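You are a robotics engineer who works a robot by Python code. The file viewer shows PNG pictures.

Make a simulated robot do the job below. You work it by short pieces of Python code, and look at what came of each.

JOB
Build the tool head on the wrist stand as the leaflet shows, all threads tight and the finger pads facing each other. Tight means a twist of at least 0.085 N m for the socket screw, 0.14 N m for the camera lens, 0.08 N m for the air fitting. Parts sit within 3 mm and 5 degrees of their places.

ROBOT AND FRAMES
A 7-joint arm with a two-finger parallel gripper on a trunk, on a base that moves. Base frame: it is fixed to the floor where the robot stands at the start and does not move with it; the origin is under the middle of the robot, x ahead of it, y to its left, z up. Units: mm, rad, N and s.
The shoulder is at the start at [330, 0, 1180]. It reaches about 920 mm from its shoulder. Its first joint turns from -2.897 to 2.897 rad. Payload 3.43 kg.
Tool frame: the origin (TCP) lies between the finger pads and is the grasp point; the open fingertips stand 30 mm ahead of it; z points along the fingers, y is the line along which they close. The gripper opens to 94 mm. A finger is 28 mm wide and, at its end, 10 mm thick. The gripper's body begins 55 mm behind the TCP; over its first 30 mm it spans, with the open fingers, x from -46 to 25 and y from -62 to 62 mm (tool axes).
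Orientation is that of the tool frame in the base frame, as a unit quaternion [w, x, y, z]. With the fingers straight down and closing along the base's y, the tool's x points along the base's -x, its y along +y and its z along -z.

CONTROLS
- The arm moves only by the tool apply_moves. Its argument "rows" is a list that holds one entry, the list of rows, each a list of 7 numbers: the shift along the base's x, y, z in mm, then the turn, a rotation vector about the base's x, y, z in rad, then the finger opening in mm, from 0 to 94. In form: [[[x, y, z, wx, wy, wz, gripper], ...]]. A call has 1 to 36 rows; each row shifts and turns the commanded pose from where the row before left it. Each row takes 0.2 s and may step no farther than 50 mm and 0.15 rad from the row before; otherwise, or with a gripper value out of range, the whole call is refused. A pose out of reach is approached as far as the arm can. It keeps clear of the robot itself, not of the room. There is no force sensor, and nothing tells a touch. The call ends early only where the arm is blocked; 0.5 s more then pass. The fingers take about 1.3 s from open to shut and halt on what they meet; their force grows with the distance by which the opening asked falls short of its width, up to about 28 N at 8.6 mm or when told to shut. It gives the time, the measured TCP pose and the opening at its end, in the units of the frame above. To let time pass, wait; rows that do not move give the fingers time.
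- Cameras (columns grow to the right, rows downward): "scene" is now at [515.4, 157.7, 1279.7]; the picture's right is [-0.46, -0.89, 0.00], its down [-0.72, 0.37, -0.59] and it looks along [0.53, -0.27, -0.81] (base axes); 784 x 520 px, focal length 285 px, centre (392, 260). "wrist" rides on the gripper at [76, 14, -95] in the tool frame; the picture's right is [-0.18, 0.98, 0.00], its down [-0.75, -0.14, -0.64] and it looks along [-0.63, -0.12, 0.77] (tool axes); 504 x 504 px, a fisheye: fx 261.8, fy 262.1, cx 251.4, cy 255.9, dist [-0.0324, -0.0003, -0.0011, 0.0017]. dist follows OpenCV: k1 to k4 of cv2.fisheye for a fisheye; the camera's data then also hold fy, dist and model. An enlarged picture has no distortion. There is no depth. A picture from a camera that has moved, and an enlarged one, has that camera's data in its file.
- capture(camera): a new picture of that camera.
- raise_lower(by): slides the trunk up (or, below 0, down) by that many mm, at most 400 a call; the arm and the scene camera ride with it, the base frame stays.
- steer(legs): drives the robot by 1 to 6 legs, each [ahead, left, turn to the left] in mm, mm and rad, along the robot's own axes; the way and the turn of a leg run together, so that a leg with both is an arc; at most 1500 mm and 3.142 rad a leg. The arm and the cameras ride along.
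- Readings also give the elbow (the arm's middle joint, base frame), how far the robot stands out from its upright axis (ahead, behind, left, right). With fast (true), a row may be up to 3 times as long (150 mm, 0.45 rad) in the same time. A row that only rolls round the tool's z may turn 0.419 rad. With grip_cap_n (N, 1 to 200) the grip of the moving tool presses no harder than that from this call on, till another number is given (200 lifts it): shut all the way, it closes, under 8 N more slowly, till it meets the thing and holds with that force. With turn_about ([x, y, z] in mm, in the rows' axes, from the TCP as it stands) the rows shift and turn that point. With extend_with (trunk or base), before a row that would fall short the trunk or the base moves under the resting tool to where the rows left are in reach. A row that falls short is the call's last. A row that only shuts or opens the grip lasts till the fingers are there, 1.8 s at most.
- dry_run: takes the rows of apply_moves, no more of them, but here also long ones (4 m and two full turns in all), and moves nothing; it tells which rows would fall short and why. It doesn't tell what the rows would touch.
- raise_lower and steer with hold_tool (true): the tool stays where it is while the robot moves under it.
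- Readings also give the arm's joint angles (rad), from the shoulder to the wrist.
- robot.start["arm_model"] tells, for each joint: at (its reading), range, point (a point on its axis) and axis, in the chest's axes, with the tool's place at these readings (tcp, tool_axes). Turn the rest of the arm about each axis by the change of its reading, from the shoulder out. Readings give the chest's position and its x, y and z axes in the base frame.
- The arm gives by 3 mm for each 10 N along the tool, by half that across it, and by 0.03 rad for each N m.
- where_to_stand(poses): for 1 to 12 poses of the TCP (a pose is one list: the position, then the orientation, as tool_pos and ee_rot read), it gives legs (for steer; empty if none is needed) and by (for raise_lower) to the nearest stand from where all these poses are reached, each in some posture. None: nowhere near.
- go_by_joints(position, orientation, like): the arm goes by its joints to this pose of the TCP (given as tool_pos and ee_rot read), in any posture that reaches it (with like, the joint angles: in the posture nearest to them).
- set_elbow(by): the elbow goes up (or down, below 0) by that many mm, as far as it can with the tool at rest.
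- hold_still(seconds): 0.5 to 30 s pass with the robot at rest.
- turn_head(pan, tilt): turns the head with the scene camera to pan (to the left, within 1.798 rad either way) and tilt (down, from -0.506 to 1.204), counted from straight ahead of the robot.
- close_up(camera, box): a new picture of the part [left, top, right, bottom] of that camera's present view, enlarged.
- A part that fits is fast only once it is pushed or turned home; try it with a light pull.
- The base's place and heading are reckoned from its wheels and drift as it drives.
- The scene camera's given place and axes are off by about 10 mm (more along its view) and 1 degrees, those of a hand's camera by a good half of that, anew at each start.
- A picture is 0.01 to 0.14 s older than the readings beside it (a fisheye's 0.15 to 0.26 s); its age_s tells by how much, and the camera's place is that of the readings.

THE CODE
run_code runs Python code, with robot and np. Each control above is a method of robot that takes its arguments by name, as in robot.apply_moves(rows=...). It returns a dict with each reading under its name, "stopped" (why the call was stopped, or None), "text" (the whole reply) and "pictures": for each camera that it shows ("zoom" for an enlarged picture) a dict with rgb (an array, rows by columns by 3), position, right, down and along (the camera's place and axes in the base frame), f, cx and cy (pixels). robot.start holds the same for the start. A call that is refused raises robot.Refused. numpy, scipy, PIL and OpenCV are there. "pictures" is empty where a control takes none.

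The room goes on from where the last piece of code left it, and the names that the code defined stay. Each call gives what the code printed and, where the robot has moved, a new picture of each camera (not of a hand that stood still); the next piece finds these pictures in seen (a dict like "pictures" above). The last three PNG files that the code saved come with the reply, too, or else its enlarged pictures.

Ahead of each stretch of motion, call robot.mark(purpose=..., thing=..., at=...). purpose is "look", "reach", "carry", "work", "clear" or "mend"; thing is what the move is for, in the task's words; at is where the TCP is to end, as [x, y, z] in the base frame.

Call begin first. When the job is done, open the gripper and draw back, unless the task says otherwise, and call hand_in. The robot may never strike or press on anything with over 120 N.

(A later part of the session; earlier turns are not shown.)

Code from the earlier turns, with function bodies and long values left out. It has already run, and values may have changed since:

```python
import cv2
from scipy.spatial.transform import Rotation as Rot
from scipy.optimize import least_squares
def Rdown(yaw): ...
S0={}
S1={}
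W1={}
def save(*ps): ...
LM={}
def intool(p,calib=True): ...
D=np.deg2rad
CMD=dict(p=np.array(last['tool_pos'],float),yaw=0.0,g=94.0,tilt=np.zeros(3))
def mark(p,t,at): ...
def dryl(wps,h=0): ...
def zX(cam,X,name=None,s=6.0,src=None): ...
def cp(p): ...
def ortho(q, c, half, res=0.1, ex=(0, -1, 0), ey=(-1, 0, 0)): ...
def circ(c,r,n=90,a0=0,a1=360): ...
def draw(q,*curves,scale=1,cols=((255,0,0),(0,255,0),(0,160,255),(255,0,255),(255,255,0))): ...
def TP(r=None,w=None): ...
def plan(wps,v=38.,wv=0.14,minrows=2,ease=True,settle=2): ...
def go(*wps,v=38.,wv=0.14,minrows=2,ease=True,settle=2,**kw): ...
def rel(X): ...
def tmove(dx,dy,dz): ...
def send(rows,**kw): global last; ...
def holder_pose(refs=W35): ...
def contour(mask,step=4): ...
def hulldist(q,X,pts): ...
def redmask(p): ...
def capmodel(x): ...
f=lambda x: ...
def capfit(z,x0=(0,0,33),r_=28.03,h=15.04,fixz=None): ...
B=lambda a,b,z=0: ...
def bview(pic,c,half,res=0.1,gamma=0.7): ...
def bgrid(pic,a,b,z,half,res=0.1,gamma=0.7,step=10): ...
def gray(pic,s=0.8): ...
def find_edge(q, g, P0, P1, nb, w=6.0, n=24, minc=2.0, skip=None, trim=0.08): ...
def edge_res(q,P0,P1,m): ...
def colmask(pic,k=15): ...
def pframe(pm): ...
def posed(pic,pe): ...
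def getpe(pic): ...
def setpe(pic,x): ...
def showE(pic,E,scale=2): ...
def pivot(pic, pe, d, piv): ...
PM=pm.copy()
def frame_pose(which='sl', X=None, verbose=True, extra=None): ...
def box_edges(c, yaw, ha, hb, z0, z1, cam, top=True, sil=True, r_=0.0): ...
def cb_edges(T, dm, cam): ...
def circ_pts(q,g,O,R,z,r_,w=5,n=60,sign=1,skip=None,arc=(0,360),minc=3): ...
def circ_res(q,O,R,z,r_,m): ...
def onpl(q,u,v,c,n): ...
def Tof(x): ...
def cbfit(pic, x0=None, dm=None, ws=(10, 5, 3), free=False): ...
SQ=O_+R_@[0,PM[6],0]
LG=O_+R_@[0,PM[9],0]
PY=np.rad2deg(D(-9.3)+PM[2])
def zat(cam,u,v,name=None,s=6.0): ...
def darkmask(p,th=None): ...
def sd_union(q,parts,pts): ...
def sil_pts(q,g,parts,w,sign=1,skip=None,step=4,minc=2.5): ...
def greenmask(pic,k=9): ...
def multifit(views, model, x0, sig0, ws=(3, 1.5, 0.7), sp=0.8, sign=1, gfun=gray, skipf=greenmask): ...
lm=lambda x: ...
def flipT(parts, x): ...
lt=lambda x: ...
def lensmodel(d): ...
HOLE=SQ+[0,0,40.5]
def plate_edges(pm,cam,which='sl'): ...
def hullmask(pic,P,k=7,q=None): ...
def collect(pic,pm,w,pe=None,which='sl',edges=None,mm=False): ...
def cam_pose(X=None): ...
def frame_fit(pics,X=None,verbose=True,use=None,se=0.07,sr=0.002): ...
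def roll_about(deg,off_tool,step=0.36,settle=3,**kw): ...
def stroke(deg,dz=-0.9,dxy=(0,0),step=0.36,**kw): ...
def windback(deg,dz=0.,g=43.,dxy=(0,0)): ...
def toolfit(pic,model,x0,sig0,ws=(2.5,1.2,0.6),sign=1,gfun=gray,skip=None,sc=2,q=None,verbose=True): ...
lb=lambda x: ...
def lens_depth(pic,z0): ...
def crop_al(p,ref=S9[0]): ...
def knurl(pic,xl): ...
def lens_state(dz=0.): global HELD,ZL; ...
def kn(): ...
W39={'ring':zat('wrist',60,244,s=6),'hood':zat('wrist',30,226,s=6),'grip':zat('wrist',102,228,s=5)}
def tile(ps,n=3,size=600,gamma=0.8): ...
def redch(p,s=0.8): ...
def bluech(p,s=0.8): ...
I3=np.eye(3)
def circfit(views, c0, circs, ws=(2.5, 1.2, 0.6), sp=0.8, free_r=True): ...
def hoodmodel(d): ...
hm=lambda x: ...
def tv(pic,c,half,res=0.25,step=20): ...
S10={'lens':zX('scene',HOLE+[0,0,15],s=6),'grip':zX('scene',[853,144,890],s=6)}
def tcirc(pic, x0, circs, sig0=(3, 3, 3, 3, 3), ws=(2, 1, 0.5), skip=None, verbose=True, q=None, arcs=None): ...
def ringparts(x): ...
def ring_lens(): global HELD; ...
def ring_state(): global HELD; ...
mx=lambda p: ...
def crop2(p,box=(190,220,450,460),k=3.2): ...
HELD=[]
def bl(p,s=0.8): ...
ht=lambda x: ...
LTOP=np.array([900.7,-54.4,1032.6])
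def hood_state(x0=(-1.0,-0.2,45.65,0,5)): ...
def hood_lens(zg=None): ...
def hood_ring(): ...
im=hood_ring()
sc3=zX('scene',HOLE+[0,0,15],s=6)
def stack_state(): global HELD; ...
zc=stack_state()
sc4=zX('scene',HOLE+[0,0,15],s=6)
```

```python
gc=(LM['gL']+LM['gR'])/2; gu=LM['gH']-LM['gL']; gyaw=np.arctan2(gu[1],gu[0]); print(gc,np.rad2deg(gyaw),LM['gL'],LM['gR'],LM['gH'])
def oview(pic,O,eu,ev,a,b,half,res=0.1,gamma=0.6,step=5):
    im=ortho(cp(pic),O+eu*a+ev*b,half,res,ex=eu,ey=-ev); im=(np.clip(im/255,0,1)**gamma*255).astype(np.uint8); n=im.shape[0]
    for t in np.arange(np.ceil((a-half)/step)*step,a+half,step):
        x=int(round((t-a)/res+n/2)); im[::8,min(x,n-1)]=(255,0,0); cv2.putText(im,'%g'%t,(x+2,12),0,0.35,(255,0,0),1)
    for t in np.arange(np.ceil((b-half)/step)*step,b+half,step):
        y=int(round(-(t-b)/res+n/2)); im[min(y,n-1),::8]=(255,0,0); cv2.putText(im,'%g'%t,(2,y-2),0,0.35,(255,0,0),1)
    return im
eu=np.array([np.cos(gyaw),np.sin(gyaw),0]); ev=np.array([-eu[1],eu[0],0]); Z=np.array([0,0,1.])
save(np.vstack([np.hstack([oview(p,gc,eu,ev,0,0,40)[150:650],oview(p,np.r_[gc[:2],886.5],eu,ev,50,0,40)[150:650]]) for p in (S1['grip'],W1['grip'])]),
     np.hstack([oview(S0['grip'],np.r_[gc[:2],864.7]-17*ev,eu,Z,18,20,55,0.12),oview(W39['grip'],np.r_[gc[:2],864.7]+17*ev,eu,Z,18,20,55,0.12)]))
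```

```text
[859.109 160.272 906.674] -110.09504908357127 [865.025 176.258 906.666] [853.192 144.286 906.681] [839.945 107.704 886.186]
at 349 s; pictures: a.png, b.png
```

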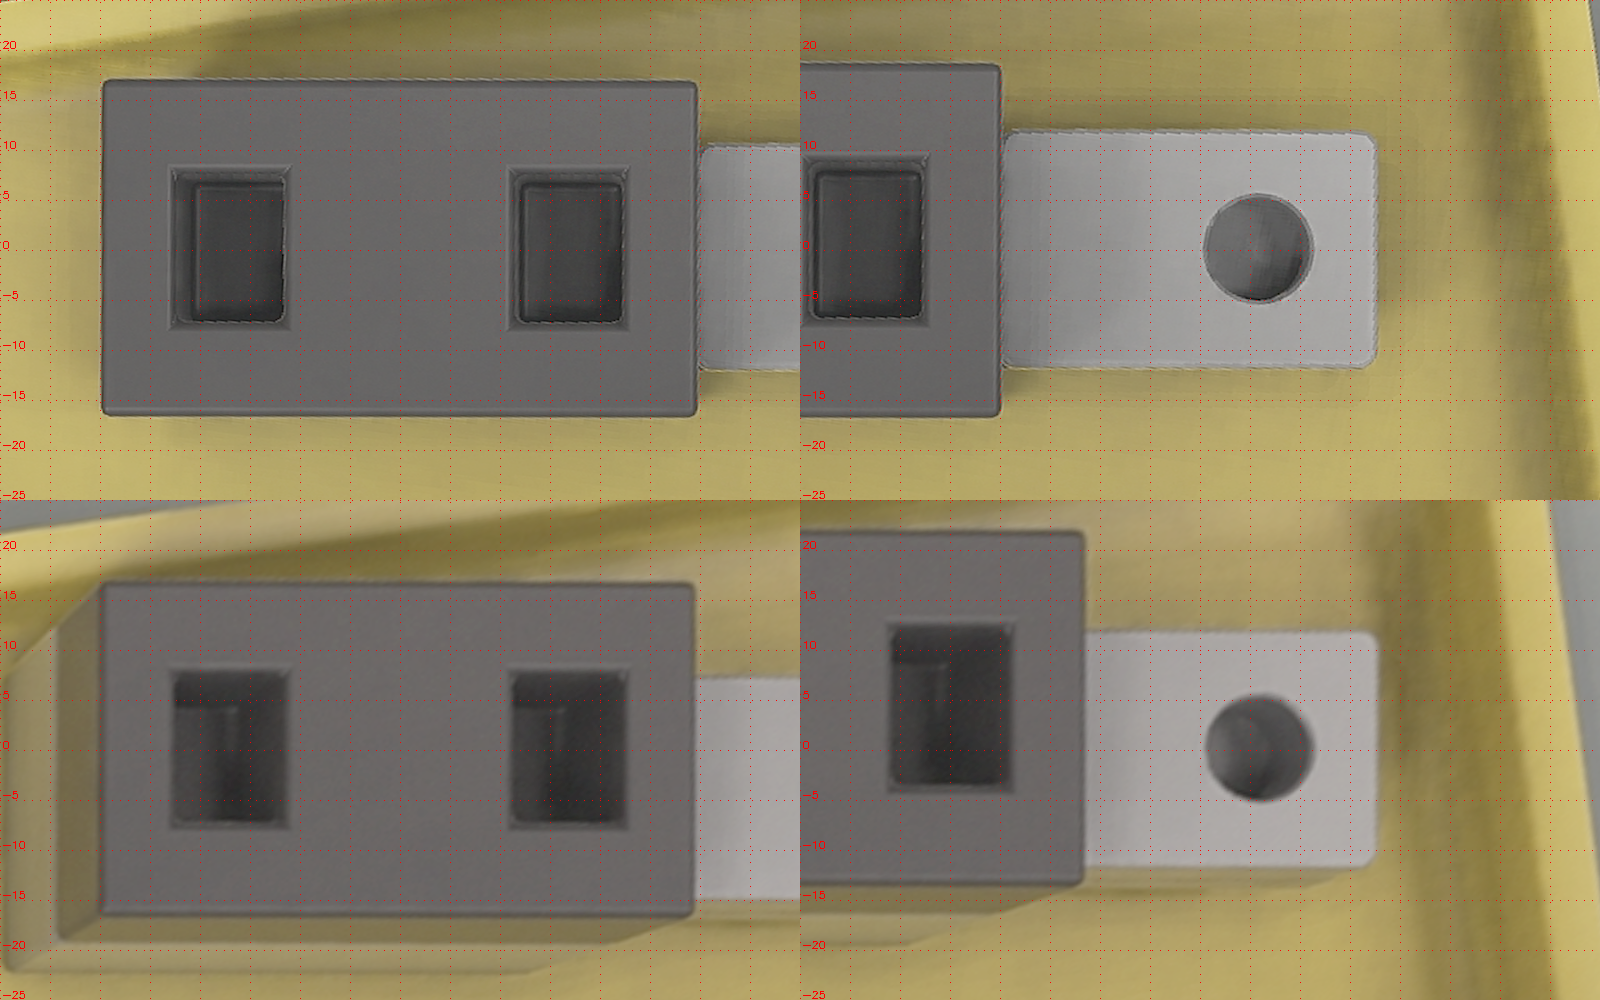

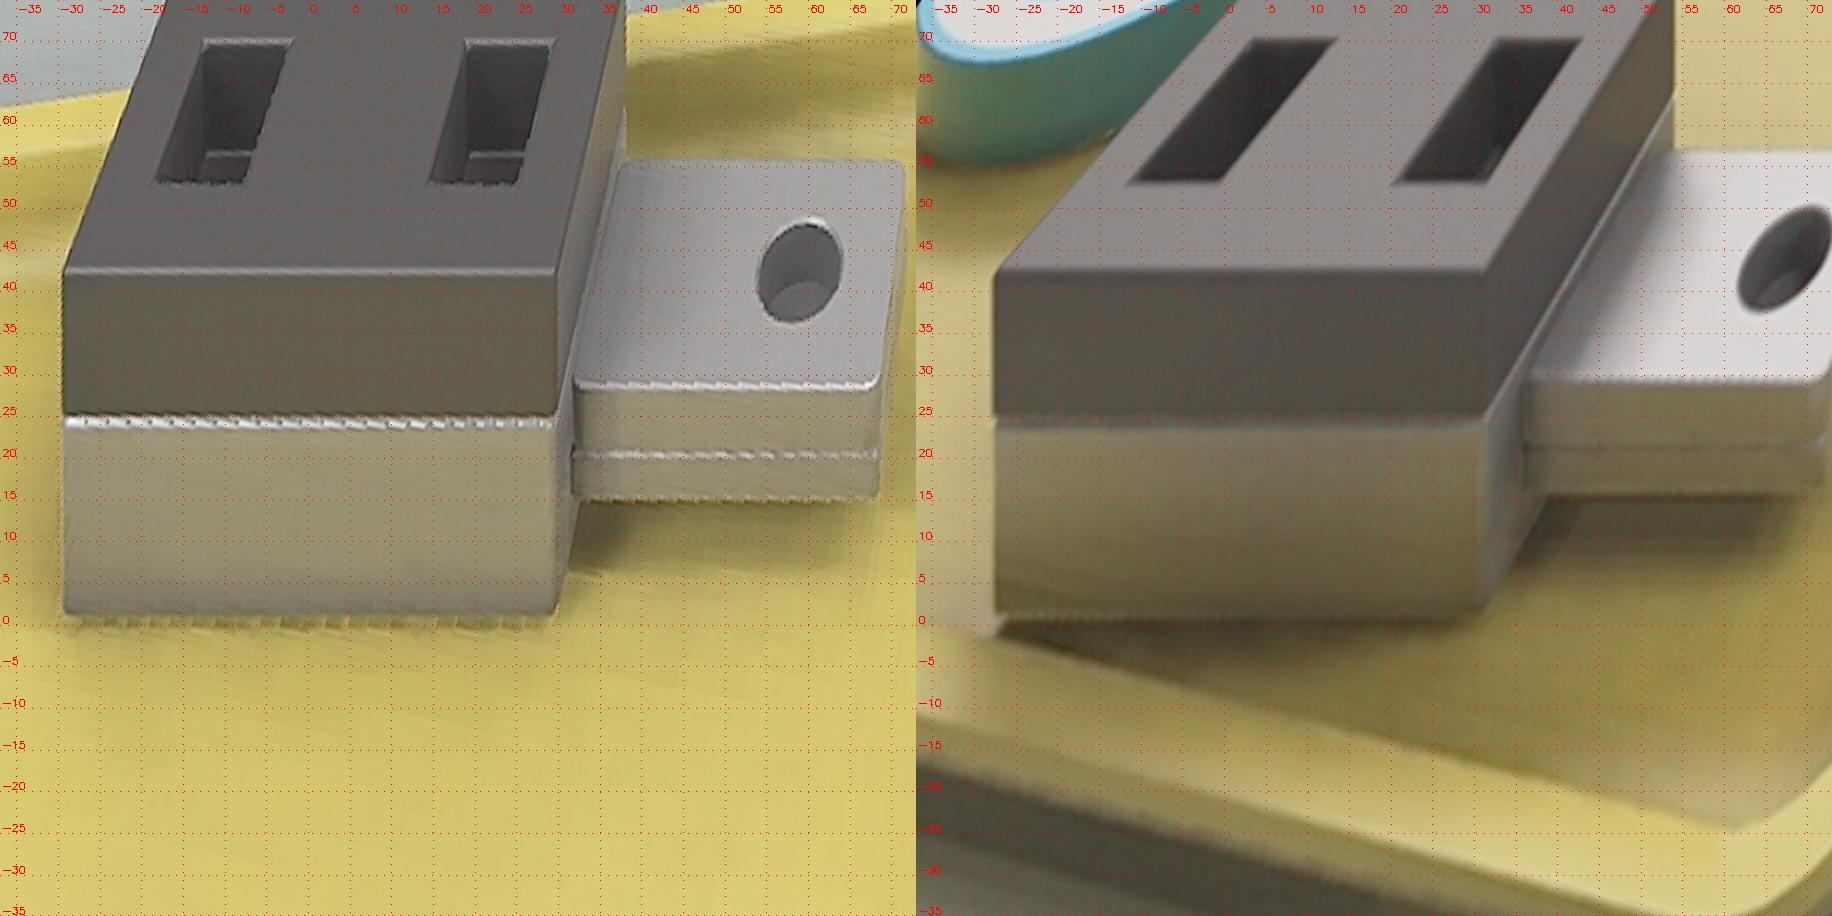

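```python
Y=-110.1
print(dryl([(900,-54,1090,Y),(859,160,945,Y),(859,160,920,Y),(810,-50,1030,-103),(876,-204,1020,-99.6),(876,-204,1000,-99.6)]))
mark('clear','lens hood',[900,-54,1090])
send([[0,0,3.5,0,0,0,0.],[0,0,3.0,0,0,0,0.],[0,0,0,0,0,0,60.]]); HELD=[]
mark('reach','gripper body',[859.1,160.3,920])
go((899.8,-53.5,1084,Y,60),(893,-10,1092,Y,60),(863,135,1000,Y,52),(858.2,159.6,962,Y,52),(858.2,160,944,Y,52),settle=4)
zw=zX('wrist',[855,150,895],s=2.8)
save(zw,zX('scene',HOLE+[0,0,25],s=6))
```

```text
(6, "would fall short: row 4 (row 4: the arm would meet the robot's body; short by 39.0 mm and 0.017 rad; another posture of the arm reaches the last pose; with extend_with the robot looks for a place from which the rows are in reach)")
t 349.9 cmd [ 899.81  -53.94 1063.95] yaw -110.00 | tool-cmd [0.6 0.2 0.3] viacam [1.2 0.1 1.1] rot [2.1 3.9 3.7] [-2.8  4.5  0.9] open 60.1 q [-1.058, 1.312, 1.813, 2.402, -1.225, -1.604, 0.548] stopped None
t 353.0 cmd [858.2 160.  944. ] yaw -110.10 | tool-cmd [1.1 0.  0.2] viacam [ 1.1  0.1 -1.2] rot [2.1 3.9 5.4] [-1.1  4.9  4.8] open 52.2 q [-1.761, 1.382, 2.173, 2.145, -1.058, -1.201, 1.375] stopped None
at 353 s; pictures: scene, wrist, a.png, b.png
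```

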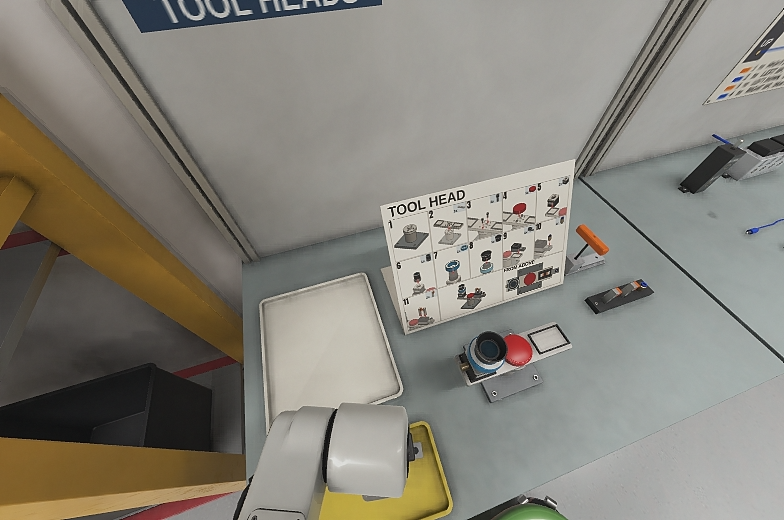

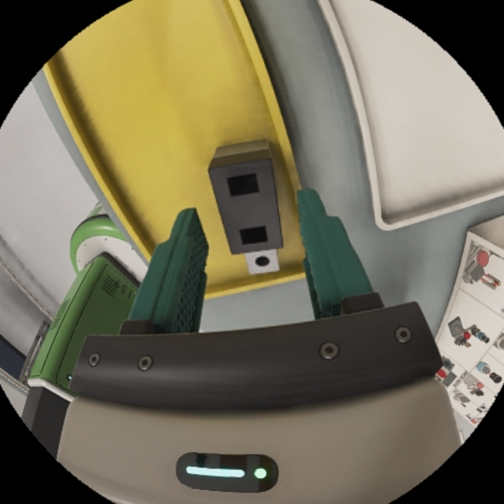

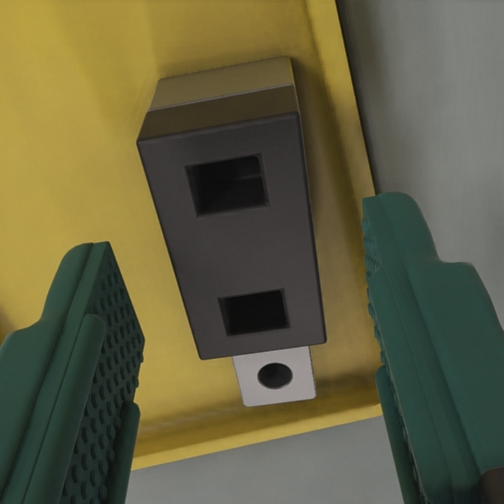

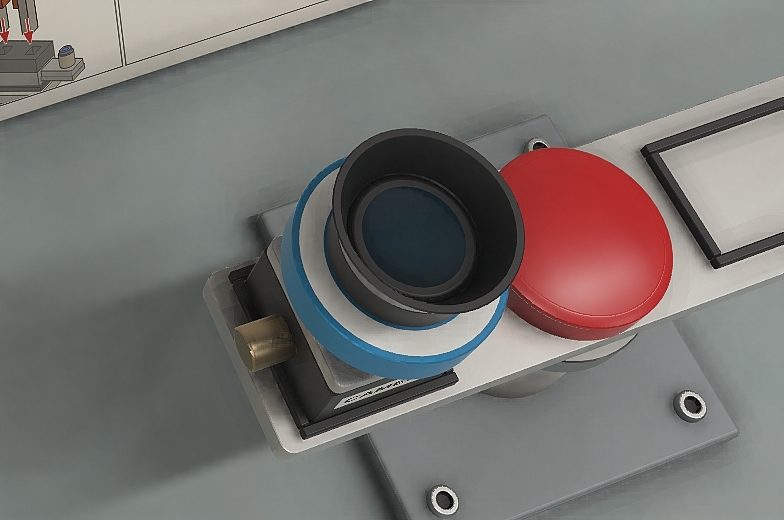

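```python
W42={'grip':zw}; S12={'stack':zX('scene',HOLE+[0,0,25],s=6)}
GD=dict(hu=30.,hv=17.,H=42.,zm=24.,zt=21.3,tu=68.,tv=12.,hole=56.,hr=5.4)
def gb_edges(T,cam,G=None,slots=True):
    # gripper body: x toward its tab, z up from its bottom; (P0,P1,direction to the brighter side,name)
    G=GD if G is None else G; O,R=T; cc=R.T@(cam-O); E=[]; Z=np.array([0,0,1.]); hh=[G['hu'],G['hv']]
    ns=[np.array(n,float) for n in ((1,0,0),(0,1,0),(-1,0,0),(0,-1,0))]; vis=[cc@n>hh[i%2] for i,n in enumerate(ns)]
    for i,n in enumerate(ns):
        t=np.cross(Z,n); a,L=hh[i%2],hh[1-i%2]-1.5
        seg=lambda a,z:(O+R@(n*a-t*L+Z*z),O+R@(n*a+t*L+Z*z))
        if vis[i]:
            E.append((*seg(a,G['zm']),-R@Z,'mid%d'%i))
            if i: E.append((*seg(a-0.15,0.15),None,'bot%d'%i))
        else: E.append((*seg(a-0.15,G['H']-0.15),R@n,'top%d'%i))
        if vis[i]!=vis[i-1]:
            c=n*(a-0.2)+ns[i-1]*(hh[1-i%2]-0.2); E.append((O+R@(c+Z*(G['zm']+1)),O+R@(c+Z*(G['H']-1)),R@(n+ns[i-1]),'ver%d'%i))
    zt=G['zt']-0.2
    E.append((O+R@[G['tu']-0.2,-9,zt],O+R@[G['tu']-0.2,9,zt],-R[:,0],'tabE'))
    for s_ in (-1,1): E.append((O+R@[52,s_*(G['tv']-0.2),zt],O+R@[65,s_*(G['tv']-0.2),zt],-s_*R[:,1],'tab%+d'%s_))
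    return E
def gbfit(pic,x0,sig0=(3,3,3,4,4,30),ws=(2.5,1.2,0.5),q=None,skipn=(),skip=None,verbose=True,hole=True):
    # pose in the tool frame (bottom centre; lean and turn in mrad); tab toward -x of the tool when the turn is 0
    qt=intool(pic) if q is None else q; g=bl(pic) if False else gray(pic); gb=bl(pic); sk=greenmask(pic,11) if skip is None else skip; x0=np.array(x0,float); x=x0.copy(); sig0=np.array(sig0,float)
    F=np.diag([-1.,1,-1]) if q is None else I3
    T=lambda x:(x[:3],Rot.from_rotvec(x[3:6]/1000).as_matrix()@F)
    for w in ws:
        ob=[]
        for e in gb_edges(T(x),qt['position']):
            if e[3] in skipn: continue
            ppm=qt['f']/(((e[0]+e[1])/2-qt['position'])@qt['along']); m=find_edge(qt,gb if e[3][:3]=='tab' else g,*e[:3],w=max(2.5,w*ppm),n=30,minc=2,skip=sk)
            if len(m)>3: ob.append((e[3],m,ppm))
        O,R=T(x); hc=O+R@[GD['hole'],0,0]; pph=qt['f']/((hc-qt['position'])@qt['along']); oc=circ_pts(qt,g,hc,R,GD['zt']-0.2,GD['hr'],w=max(2.5,w*pph*0.7),n=30,skip=sk) if hole else np.zeros((0,2))
        fs=max(0.12,w/3)
        def rs(x,raw=False):
            O,R=T(x); E={e[3]:e for e in gb_edges((O,R),qt['position'])}
            es=[(k,(edge_res(qt,E[k][0],E[k][1],m) if k in E else np.zeros(len(m)))/ppm) for k,m,ppm in ob]+[('hole',circ_res(qt,O+R@[GD['hole'],0,0],R,GD['zt']-0.2,GD['hr'],oc)/pph)]
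            if raw: return [(k,len(e),round(float(np.median(e)),2)) for k,e in es if len(e)]
            return np.concatenate([np.sign(e)*fs*np.sqrt(np.log1p((e/fs)**2))/0.07/np.sqrt(max(len(e),15)) for k,e in es]+[(x-x0)/sig0])
        x=least_squares(rs,x,x_scale=sig0,max_nfev=25).x
    if verbose: print('body',x,rs(x,True))
    O,R=T(x); q2=dict(qt); q2['rgb']=(np.clip(pic['rgb']/255,0,1)**0.7*255).astype(np.uint8)
    sl=[O+R@np.array([u+a*6,b*8,GD['H']]) for u in (-17,17) for a in (-1,1) for b in (-1,1)]
    return x,draw(q2,np.vstack([np.linspace(e[0],e[1],25) for e in gb_edges((O,R),qt['position'])]),O+circ([GD['hole'],0,GD['zt']],GD['hr'],30)@R.T,np.array(sl),scale=2)
xg,im=gbfit(zw,np.r_[rel([859.1,160.3,865]),0,0,0]); save(im)
```

```text
body [-0.66  -0.74  80.332  2.063 -9.793  4.635] [('top0', 30, -0.29), ('top1', 30, 0.07), ('mid2', 30, 0.01), ('ver2', 30, 0.06), ('top3', 30, -0.03), ('ver3', 30, -0.01), ('tabE', 30, 0.07), ('tab-1', 30, -0.05), ('tab+1', 30, 0.15), ('hole', 30, -0.06)]
at 353 s; pictures: a.png
```

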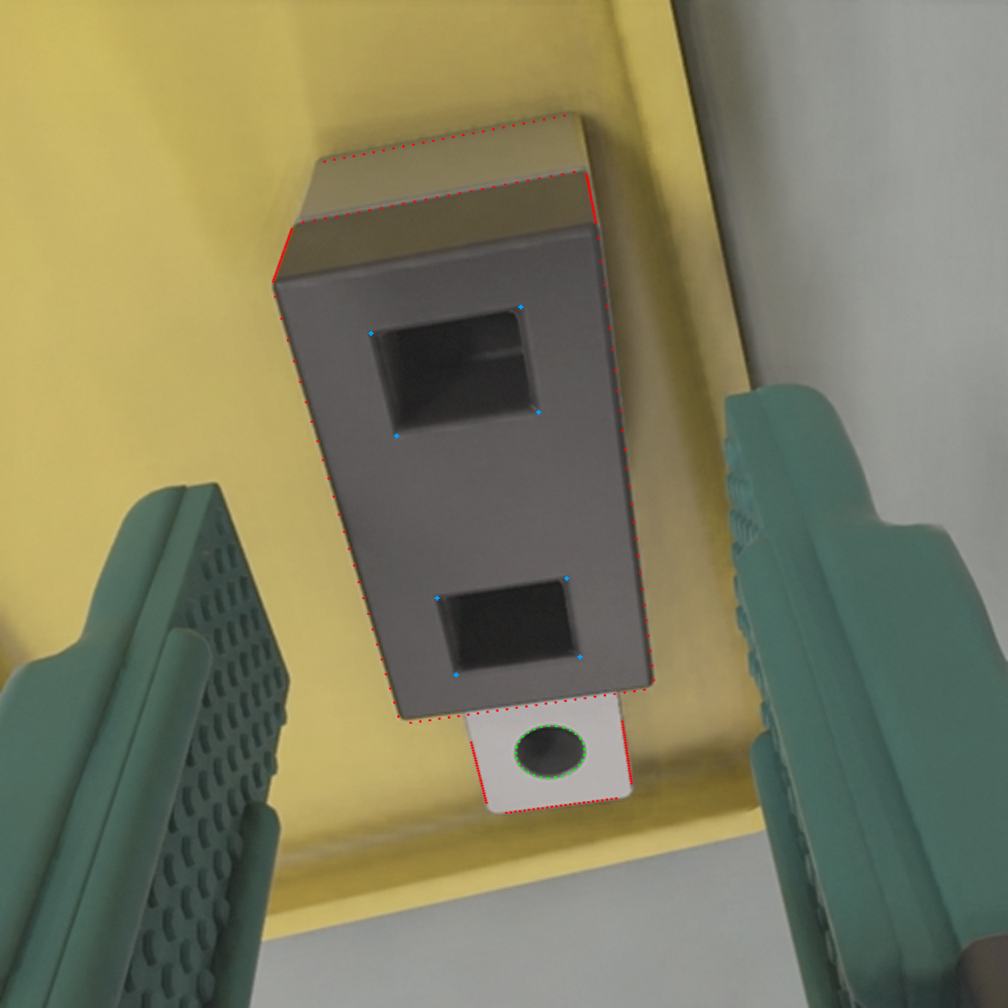

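```python
GD['zt']=22.0
xg,im=gbfit(zw,np.r_[rel([859.1,160.3,865]),0,0,0])
T=tmove(-0.2,-0.5,24.8); Y=-110.3
send(plan([(*T,Y,46)],v=9,settle=1)+[[0,0,0,0,0,0,0.]]*4)
zw=zat('wrist',250,215,s=2.8); W42['held']=zw
xg,im=gbfit(zw,[0,0,55.2,0,0,0]); save(im)
```

```text
body [-0.423 -0.708 80.474  1.086 -3.127  4.649] [('top0', 30, -0.11), ('top1', 30, 0.08), ('mid2', 30, -0.05), ('bot2', 30, 0.44), ('ver2', 30, 0.06), ('top3', 30, 0.0), ('ver3', 30, -0.02), ('tabE', 30, 0.07), ('tab-1', 30, -0.06), ('tab+1', 30, 0.15), ('hole', 30, -0.07)]
t 355.8 cmd [857.66 159.98 919.2 ] yaw -110.30 | tool-cmd [1.6 0.4 1.1] viacam [2.5 1.2 0.2] rot [1.  5.6 8.9] [-1.3  4.2  8.2] open 33.8 q [-1.756, 1.347, 2.21, 2.098, -1.021, -1.173, 1.388] stopped None
body [-1.732 -0.31  56.905  0.312 -3.172 -0.162] [('top0', 30, -0.13), ('top1', 4, 0.02), ('mid2', 30, -0.08), ('bot2', 30, 0.37), ('ver2', 30, 0.02), ('top3', 16, -0.01), ('ver3', 30, -0.01), ('tabE', 30, 0.06), ('tab-1', 30, 0.12), ('tab+1', 30, -0.38), ('hole', 30, -0.1)]
at 356 s; pictures: scene, wrist, a.png
```

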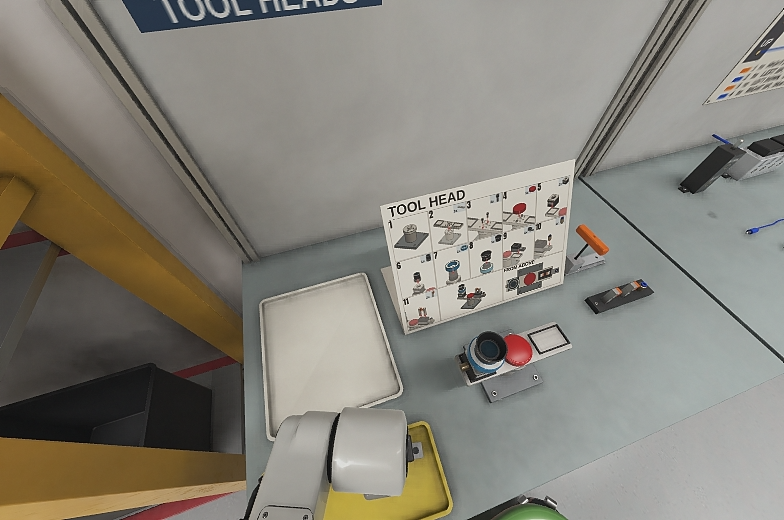

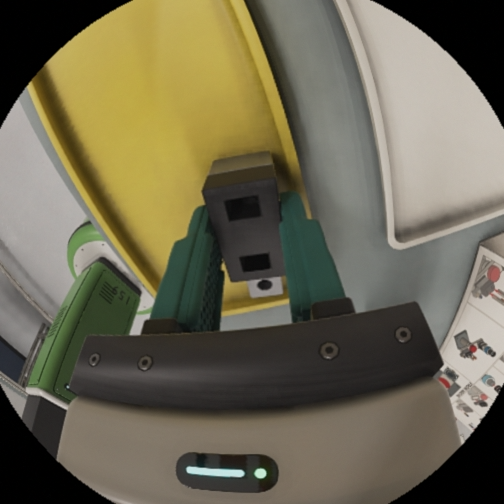

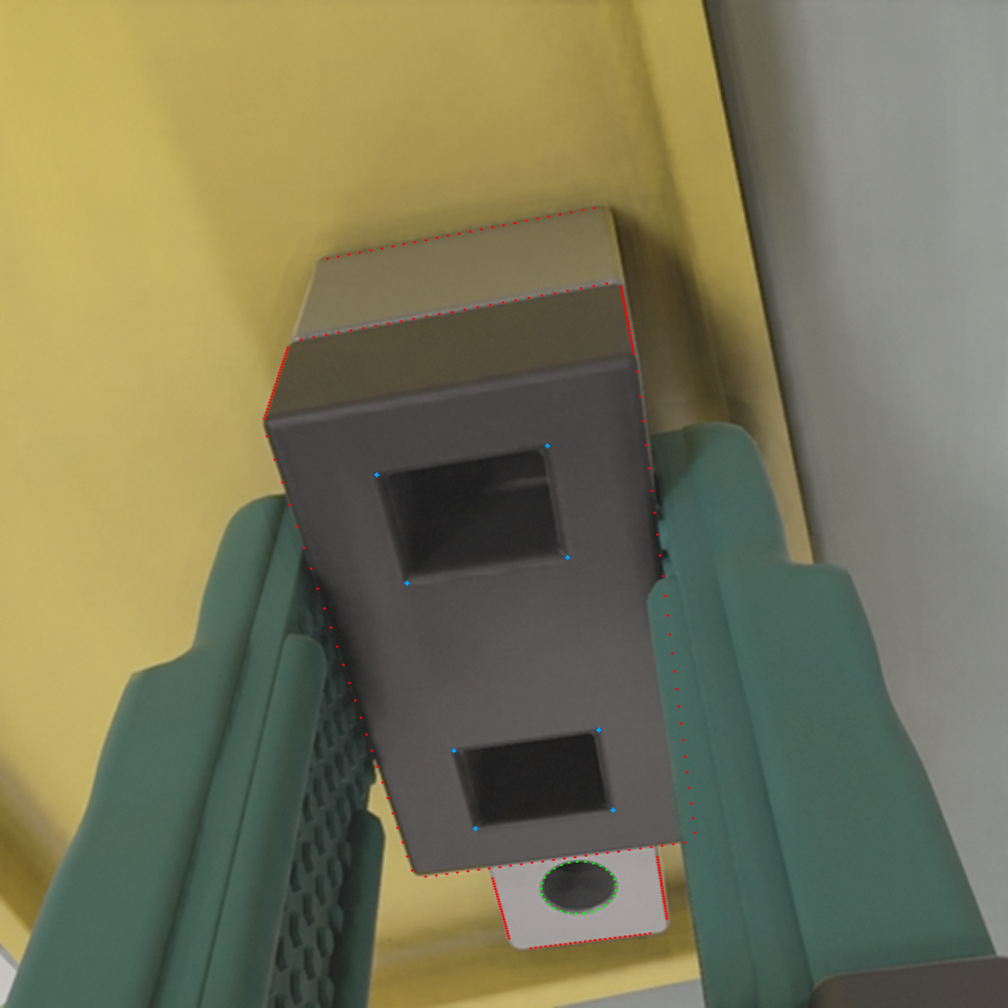

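```python
Y=PY-90; GT=np.array([-1.5,-0.25,56.6])
T=LG+[0,0,8]-Rdown(D(Y))@GT-[1.0,0.5,0.5]; print(T)
wp=[(862,158,965,-109),(882,90,1095,-106),(895,10,1122,-104),(895,-105,1120,-101),(879,-190,1070,Y),(T[0],T[1],1030,Y),(*T,Y)]
print(dryl(wp))
rows=plan([(*w,0) for w in wp],settle=7); P=CMD['p']+np.cumsum(np.array(rows)[:,:3],0)
print([(int(p[1]),int(p[2]-57)) for p in P if -135<p[1]<70])
```

```text
[ 875.622 -203.087 1011.3  ]
(7, 'every row is in reach')
[(65, 1051), (30, 1062), (-6, 1064), (-43, 1064), (-80, 1063), (-117, 1061)]
at 356 s; pictures: scene, wrist
```

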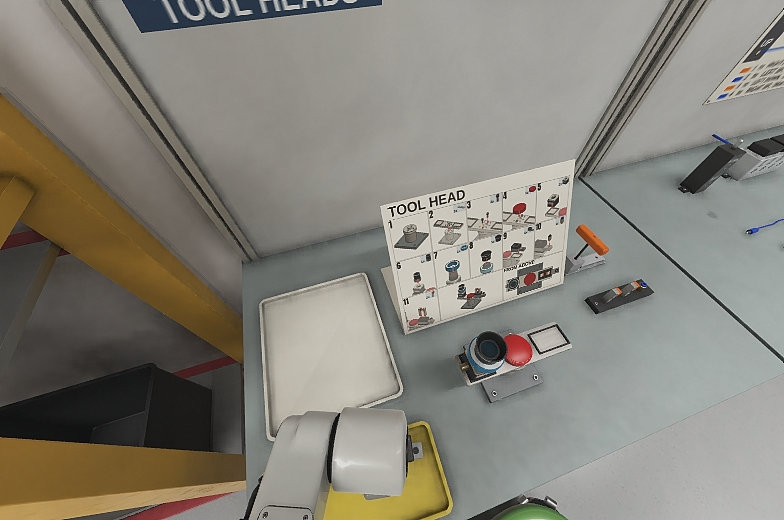

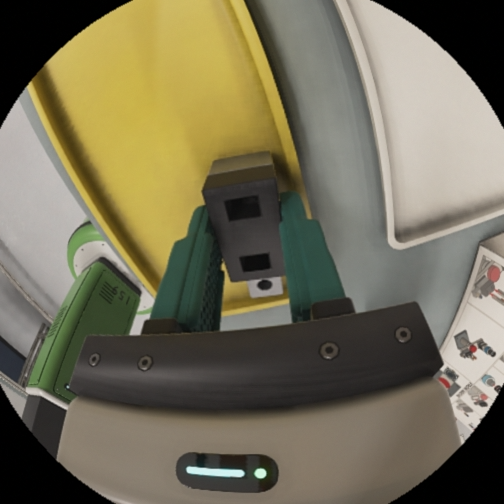

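```python
wp=[(862,158,965,-109),(882,90,1100,-106),(895,10,1127,-104),(895,-105,1125,-101),(879,-190,1072,Y),(T[0],T[1],1030,Y),(*T,Y)]
mark('carry','gripper body',[T[0],T[1],1003.3])
send(plan([(*w,0) for w in wp],settle=7))
def gb_state():
    global HELD
    zw=zat('wrist',250,212,s=2.8); xg,im=gbfit(zw,[-1.7,-0.3,56.9,0,0,0],sig0=(1,1,1,4,4,5),ws=(0.8,0.5))
    R=Rot.from_rotvec(xg[3:]/1000).as_matrix()@np.diag([-1.,1,-1]); HELD=[xg[:3]+np.array([[a*30,b*17,c*42] for a in (-1,1) for b in (-1,1) for c in (0,1)])@R.T,xg[:3]+np.array([[a,b*12,c] for a in (30,68) for b in (-1,1) for c in (8,22)])@R.T]
    setpe(seen['wrist'],np.zeros(6)); zl=zat('wrist',240,160,s=5.5)
    ims=frame_fit([(zl,'l',(0,1,2,4,5,6))],X=LG); return xg,im,zl,ims[0]
xg,im,zl,im2=gb_state()
save(im,showE(zl,plate_edges(PM,cp(zl)['position'],'l')),zX('scene',LG+[0,0,10],s=6))
```

```text
t 360.9 cmd [ 875.62 -203.09 1011.3 ] yaw -99.57 | tool-cmd [ 0.9  2.3 -1.8] viacam [ 0.2  3.1 -0.1] rot [4.3 1.1 2.9] [2.4 0.8 2.6] open 33.8 q [-0.513, 1.164, 1.84, 2.229, -1.091, -1.623, -0.024] stopped None
body [-1.63  -0.393 57.055  0.047  2.675  1.503] [('top0', 30, 0.01), ('top1', 5, -0.0), ('mid2', 30, -0.06), ('bot2', 30, 0.23), ('ver2', 30, 0.03), ('top3', 13, -0.06), ('ver3', 30, -0.0), ('tab-1', 30, -0.48), ('tab+1', 30, 0.14), ('hole', 30, -0.13)]
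[('l', 4, 14, -0.0), ('l', 6, 30, -0.0)]
true-cmd [1.507 2.263 0.17 ] rot [2.09  0.321 2.702] ('in tool', array([-3.45 , -0.423, 64.264]))
at 361 s; pictures: scene, wrist, a.png, b.png, c.png
```

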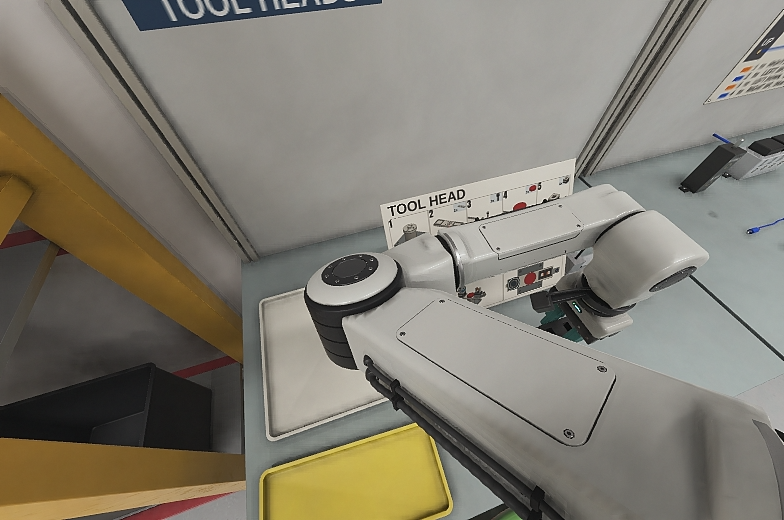

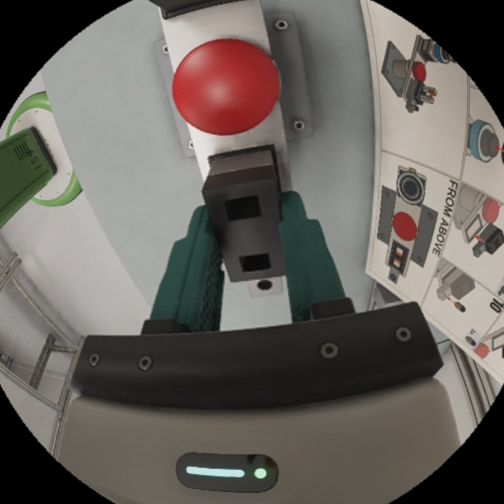

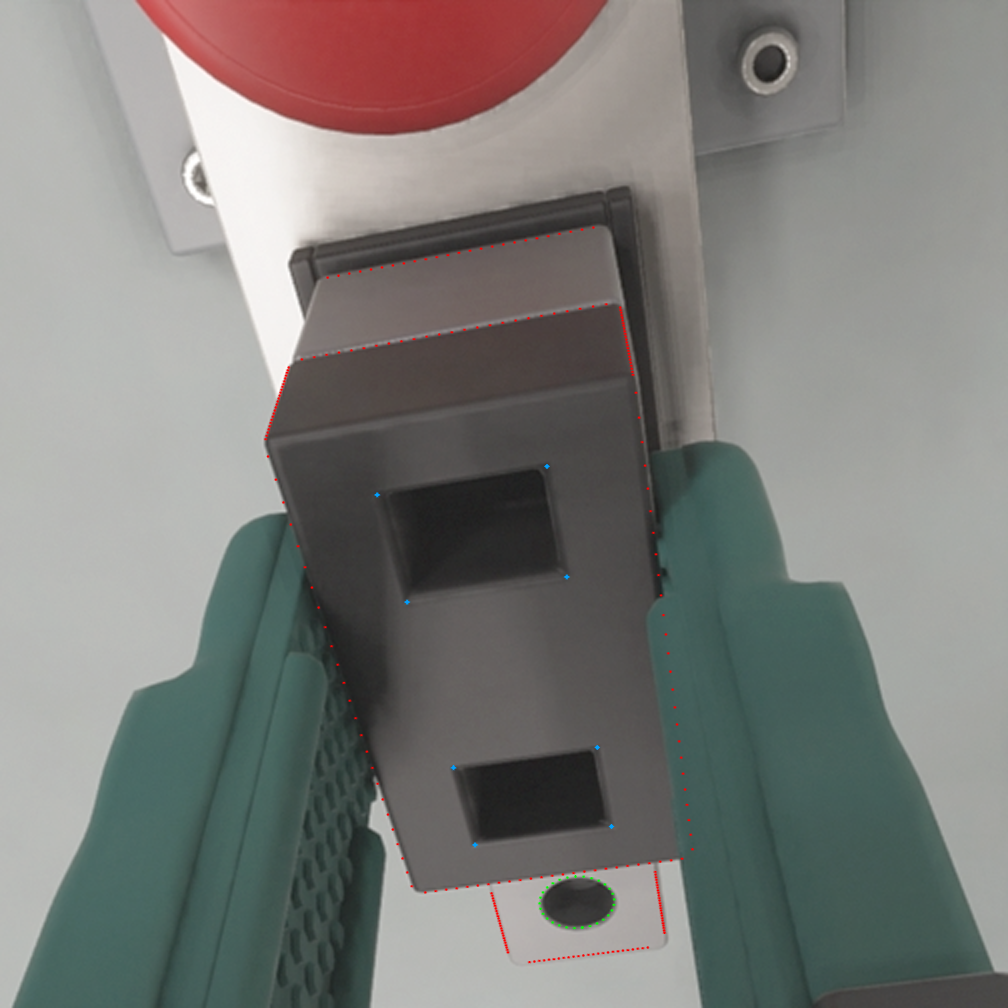

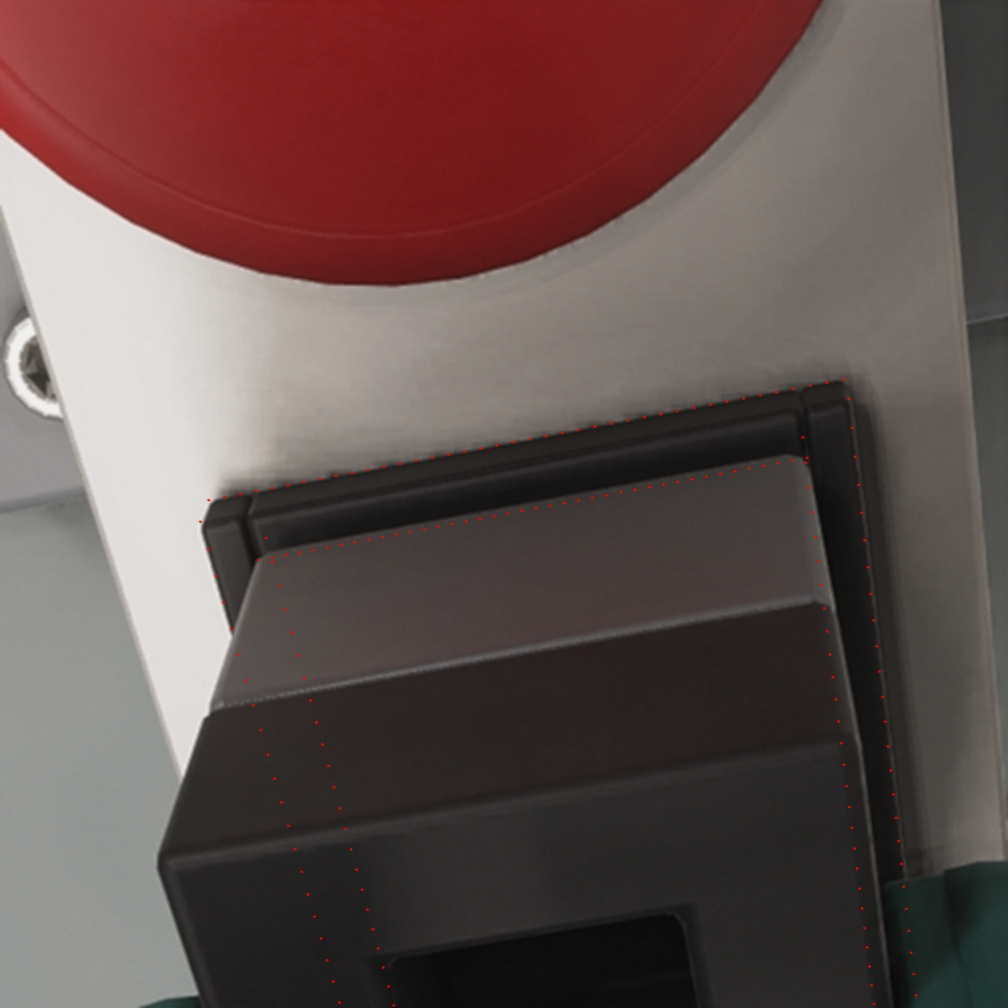

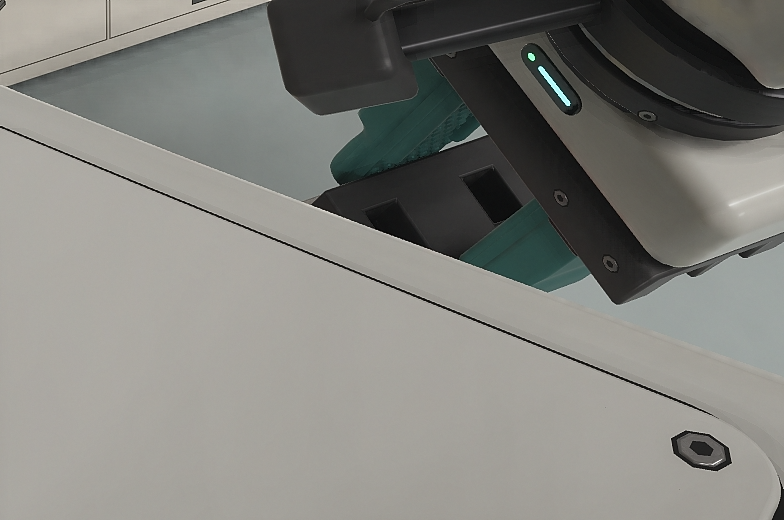

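```python
go((*tmove(-0.8,-0.1,1.2),Y-0.1,0),settle=5)
def gb_state():
    global HELD
    zw=zat('wrist',250,212,s=2.8); xg,im=gbfit(zw,[-1.7,-0.3,56.9,0,0,0],sig0=(1,1,1,4,4,5),ws=(0.8,0.5),skipn=('tab-1','tab+1','tabE'))
    R=Rot.from_rotvec(xg[3:]/1000).as_matrix()@np.diag([-1.,1,-1]); HELD=[xg[:3]+np.array([[a*29.5,b*16.5,c*42] for a in (-1,1) for b in (-1,1) for c in (0,1)])@R.T]
    setpe(seen['wrist'],np.zeros(6)); zl=zat('wrist',240,160,s=5.5); zs=zat('wrist',205,40,s=4.5)
    ims=frame_fit([(zl,'l',(4,5,6)),(zs,'s',(4,5,7))],X=LG); return xg,im,zl,np.hstack(ims)
xg,im,zl,im2=gb_state()
p,R=TP(); zb=(p+R@xg[:3])[2]; print('bottom z',zb,'frame - body',rel(LG)-xg[:3])
save(im2,bgrid(zl,0,-50,zb-947.2,25,res=0.05,step=2))
```

```text
t 362.4 cmd [ 875.39 -203.86 1010.1 ] yaw -99.67 | tool-cmd [0.5 1.1 1.7] viacam [0.3 0.6 1.7] rot [4.3 1.1 4.6] [1.4 1.5 4.8] open 33.8 q [-0.508, 1.162, 1.838, 2.227, -1.091, -1.623, -0.028] stopped None
body [-1.559 -0.343 56.956 -0.2    3.046  0.059] [('top0', 30, -0.02), ('top1', 5, -0.02), ('mid2', 30, -0.08), ('bot2', 29, 0.17), ('ver2', 30, 0.03), ('top3', 13, -0.02), ('ver3', 30, -0.02), ('hole', 30, -0.14)]
[('l', 4, 15, 0.0), ('l', 6, 30, 0.01), ('s', 5, 4, -0.04), ('s', 7, 30, -0.0)]
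true-cmd [1.407 1.586 0.635] rot [1.74  0.997 3.647] ('in tool', array([-1.936, -0.294, 63.533]))
bottom z 953.7776625239102 frame - body [-0.377  0.05   6.577]
at 362 s; pictures: scene, wrist, a.png, b.png
```

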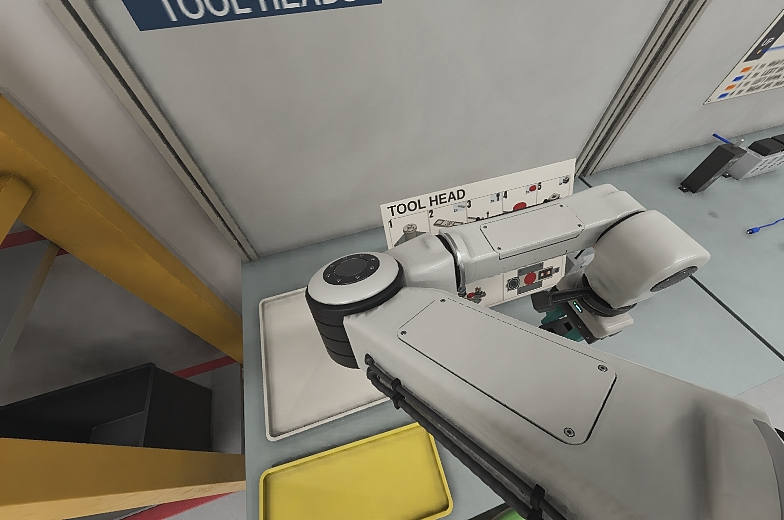

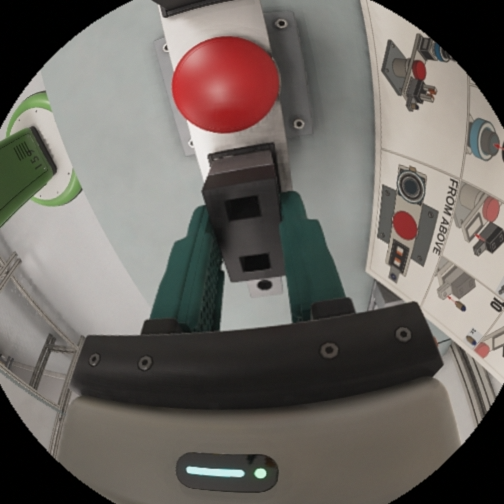

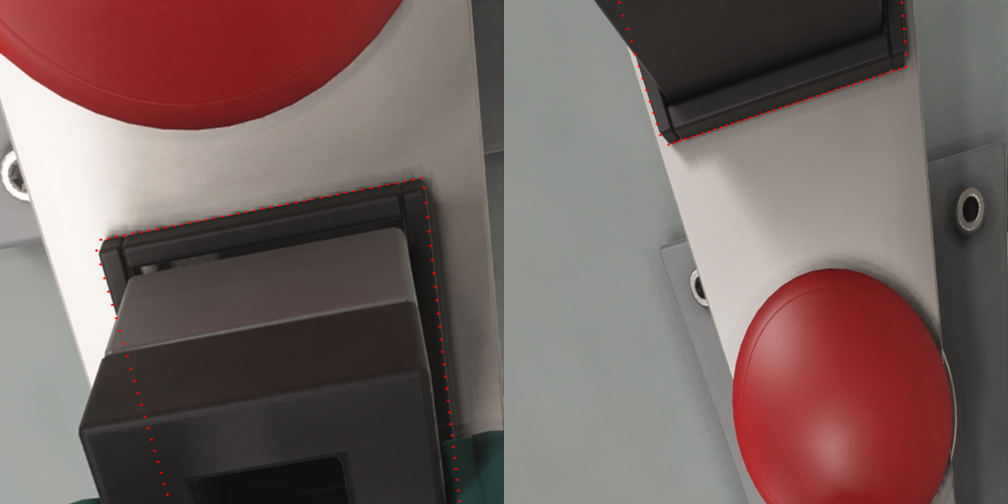

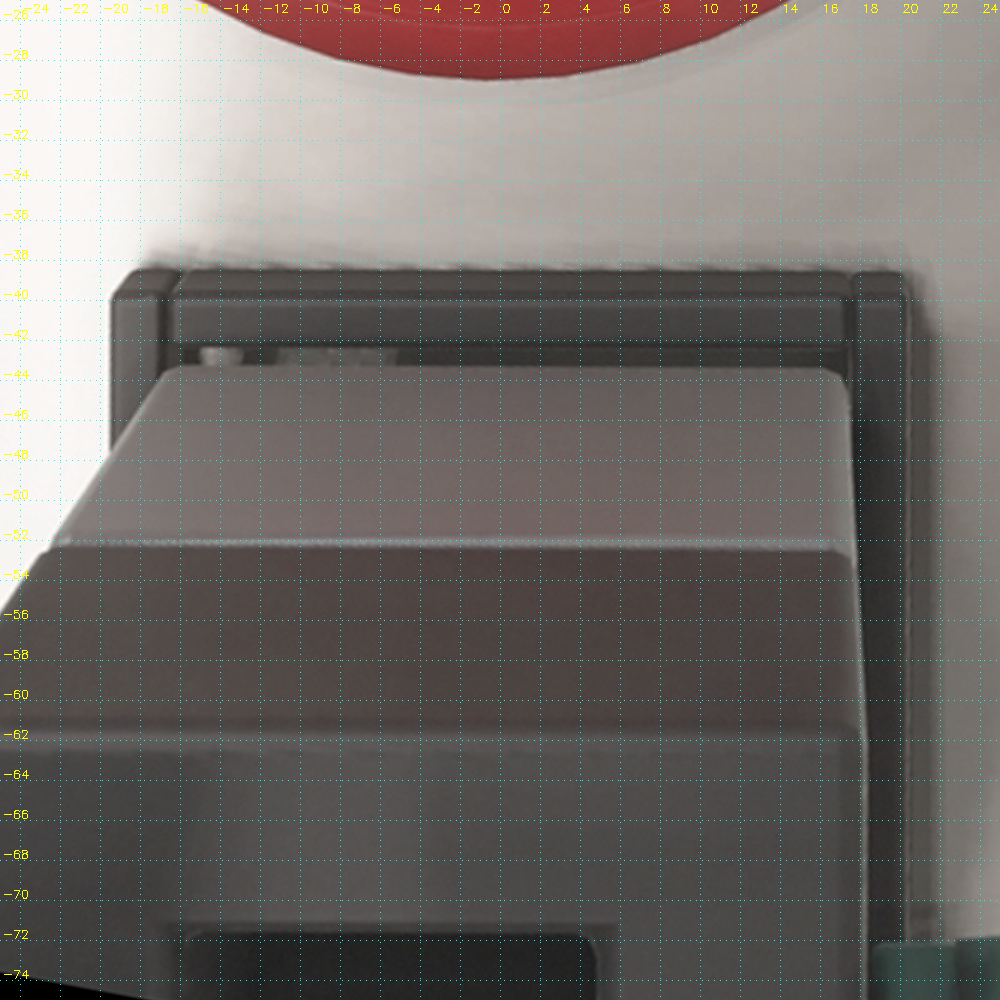

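```python
mark('work','gripper body',tmove(0,0,7))
d=tmove(-0.1,-0.05,0)-CMD['p']
send([[float(d[0]),float(d[1]),-1.0,0,0,0,0.],[0,0,-1.0,0,0,0,0.],[0,0,-1.5,0,0,0,0.],[0,0,-2,0,0,0,0.],[0,0,-2,0,0,0,0.],[0,0,-1.2,0,0,0,0.]]+[[0,0,0,0,0,0,0.]]*3)
xg,im,zl,im2=gb_state(); print('frame - body',rel(LG)-xg[:3])
save(im,im2)
```

```text
t 364.3 cmd [ 875.32 -203.95 1001.4 ] yaw -99.67 | tool-cmd [0.5 0.2 2. ] viacam [0.6 0.3 2.9] rot [3.1 2.6 4.6] [-0.2  1.3  4.2] open 33.8 q [-0.51, 1.152, 1.855, 2.215, -1.073, -1.611, -0.019] stopped None
body [-1.755 -0.369 57.077 -0.085 -0.192 -0.127] [('top0', 30, -0.02), ('top1', 5, 0.02), ('mid2', 30, -0.03), ('bot2', 30, 0.01), ('ver2', 30, 0.0), ('top3', 15, -0.01), ('ver3', 30, 0.02), ('hole', 30, -0.12)]
[('l', 4, 13, 0.0), ('l', 6, 29, 0.01), ('s', 5, 4, -0.03), ('s', 7, 30, -0.01)]
true-cmd [1.223 0.777 1.345] rot [-0.099  1.05   3.255] ('in tool', array([-0.895, -0.218, 55.545]))
frame - body [ 0.861  0.151 -1.532]
at 364 s; pictures: scene, wrist, a.png, b.png
```

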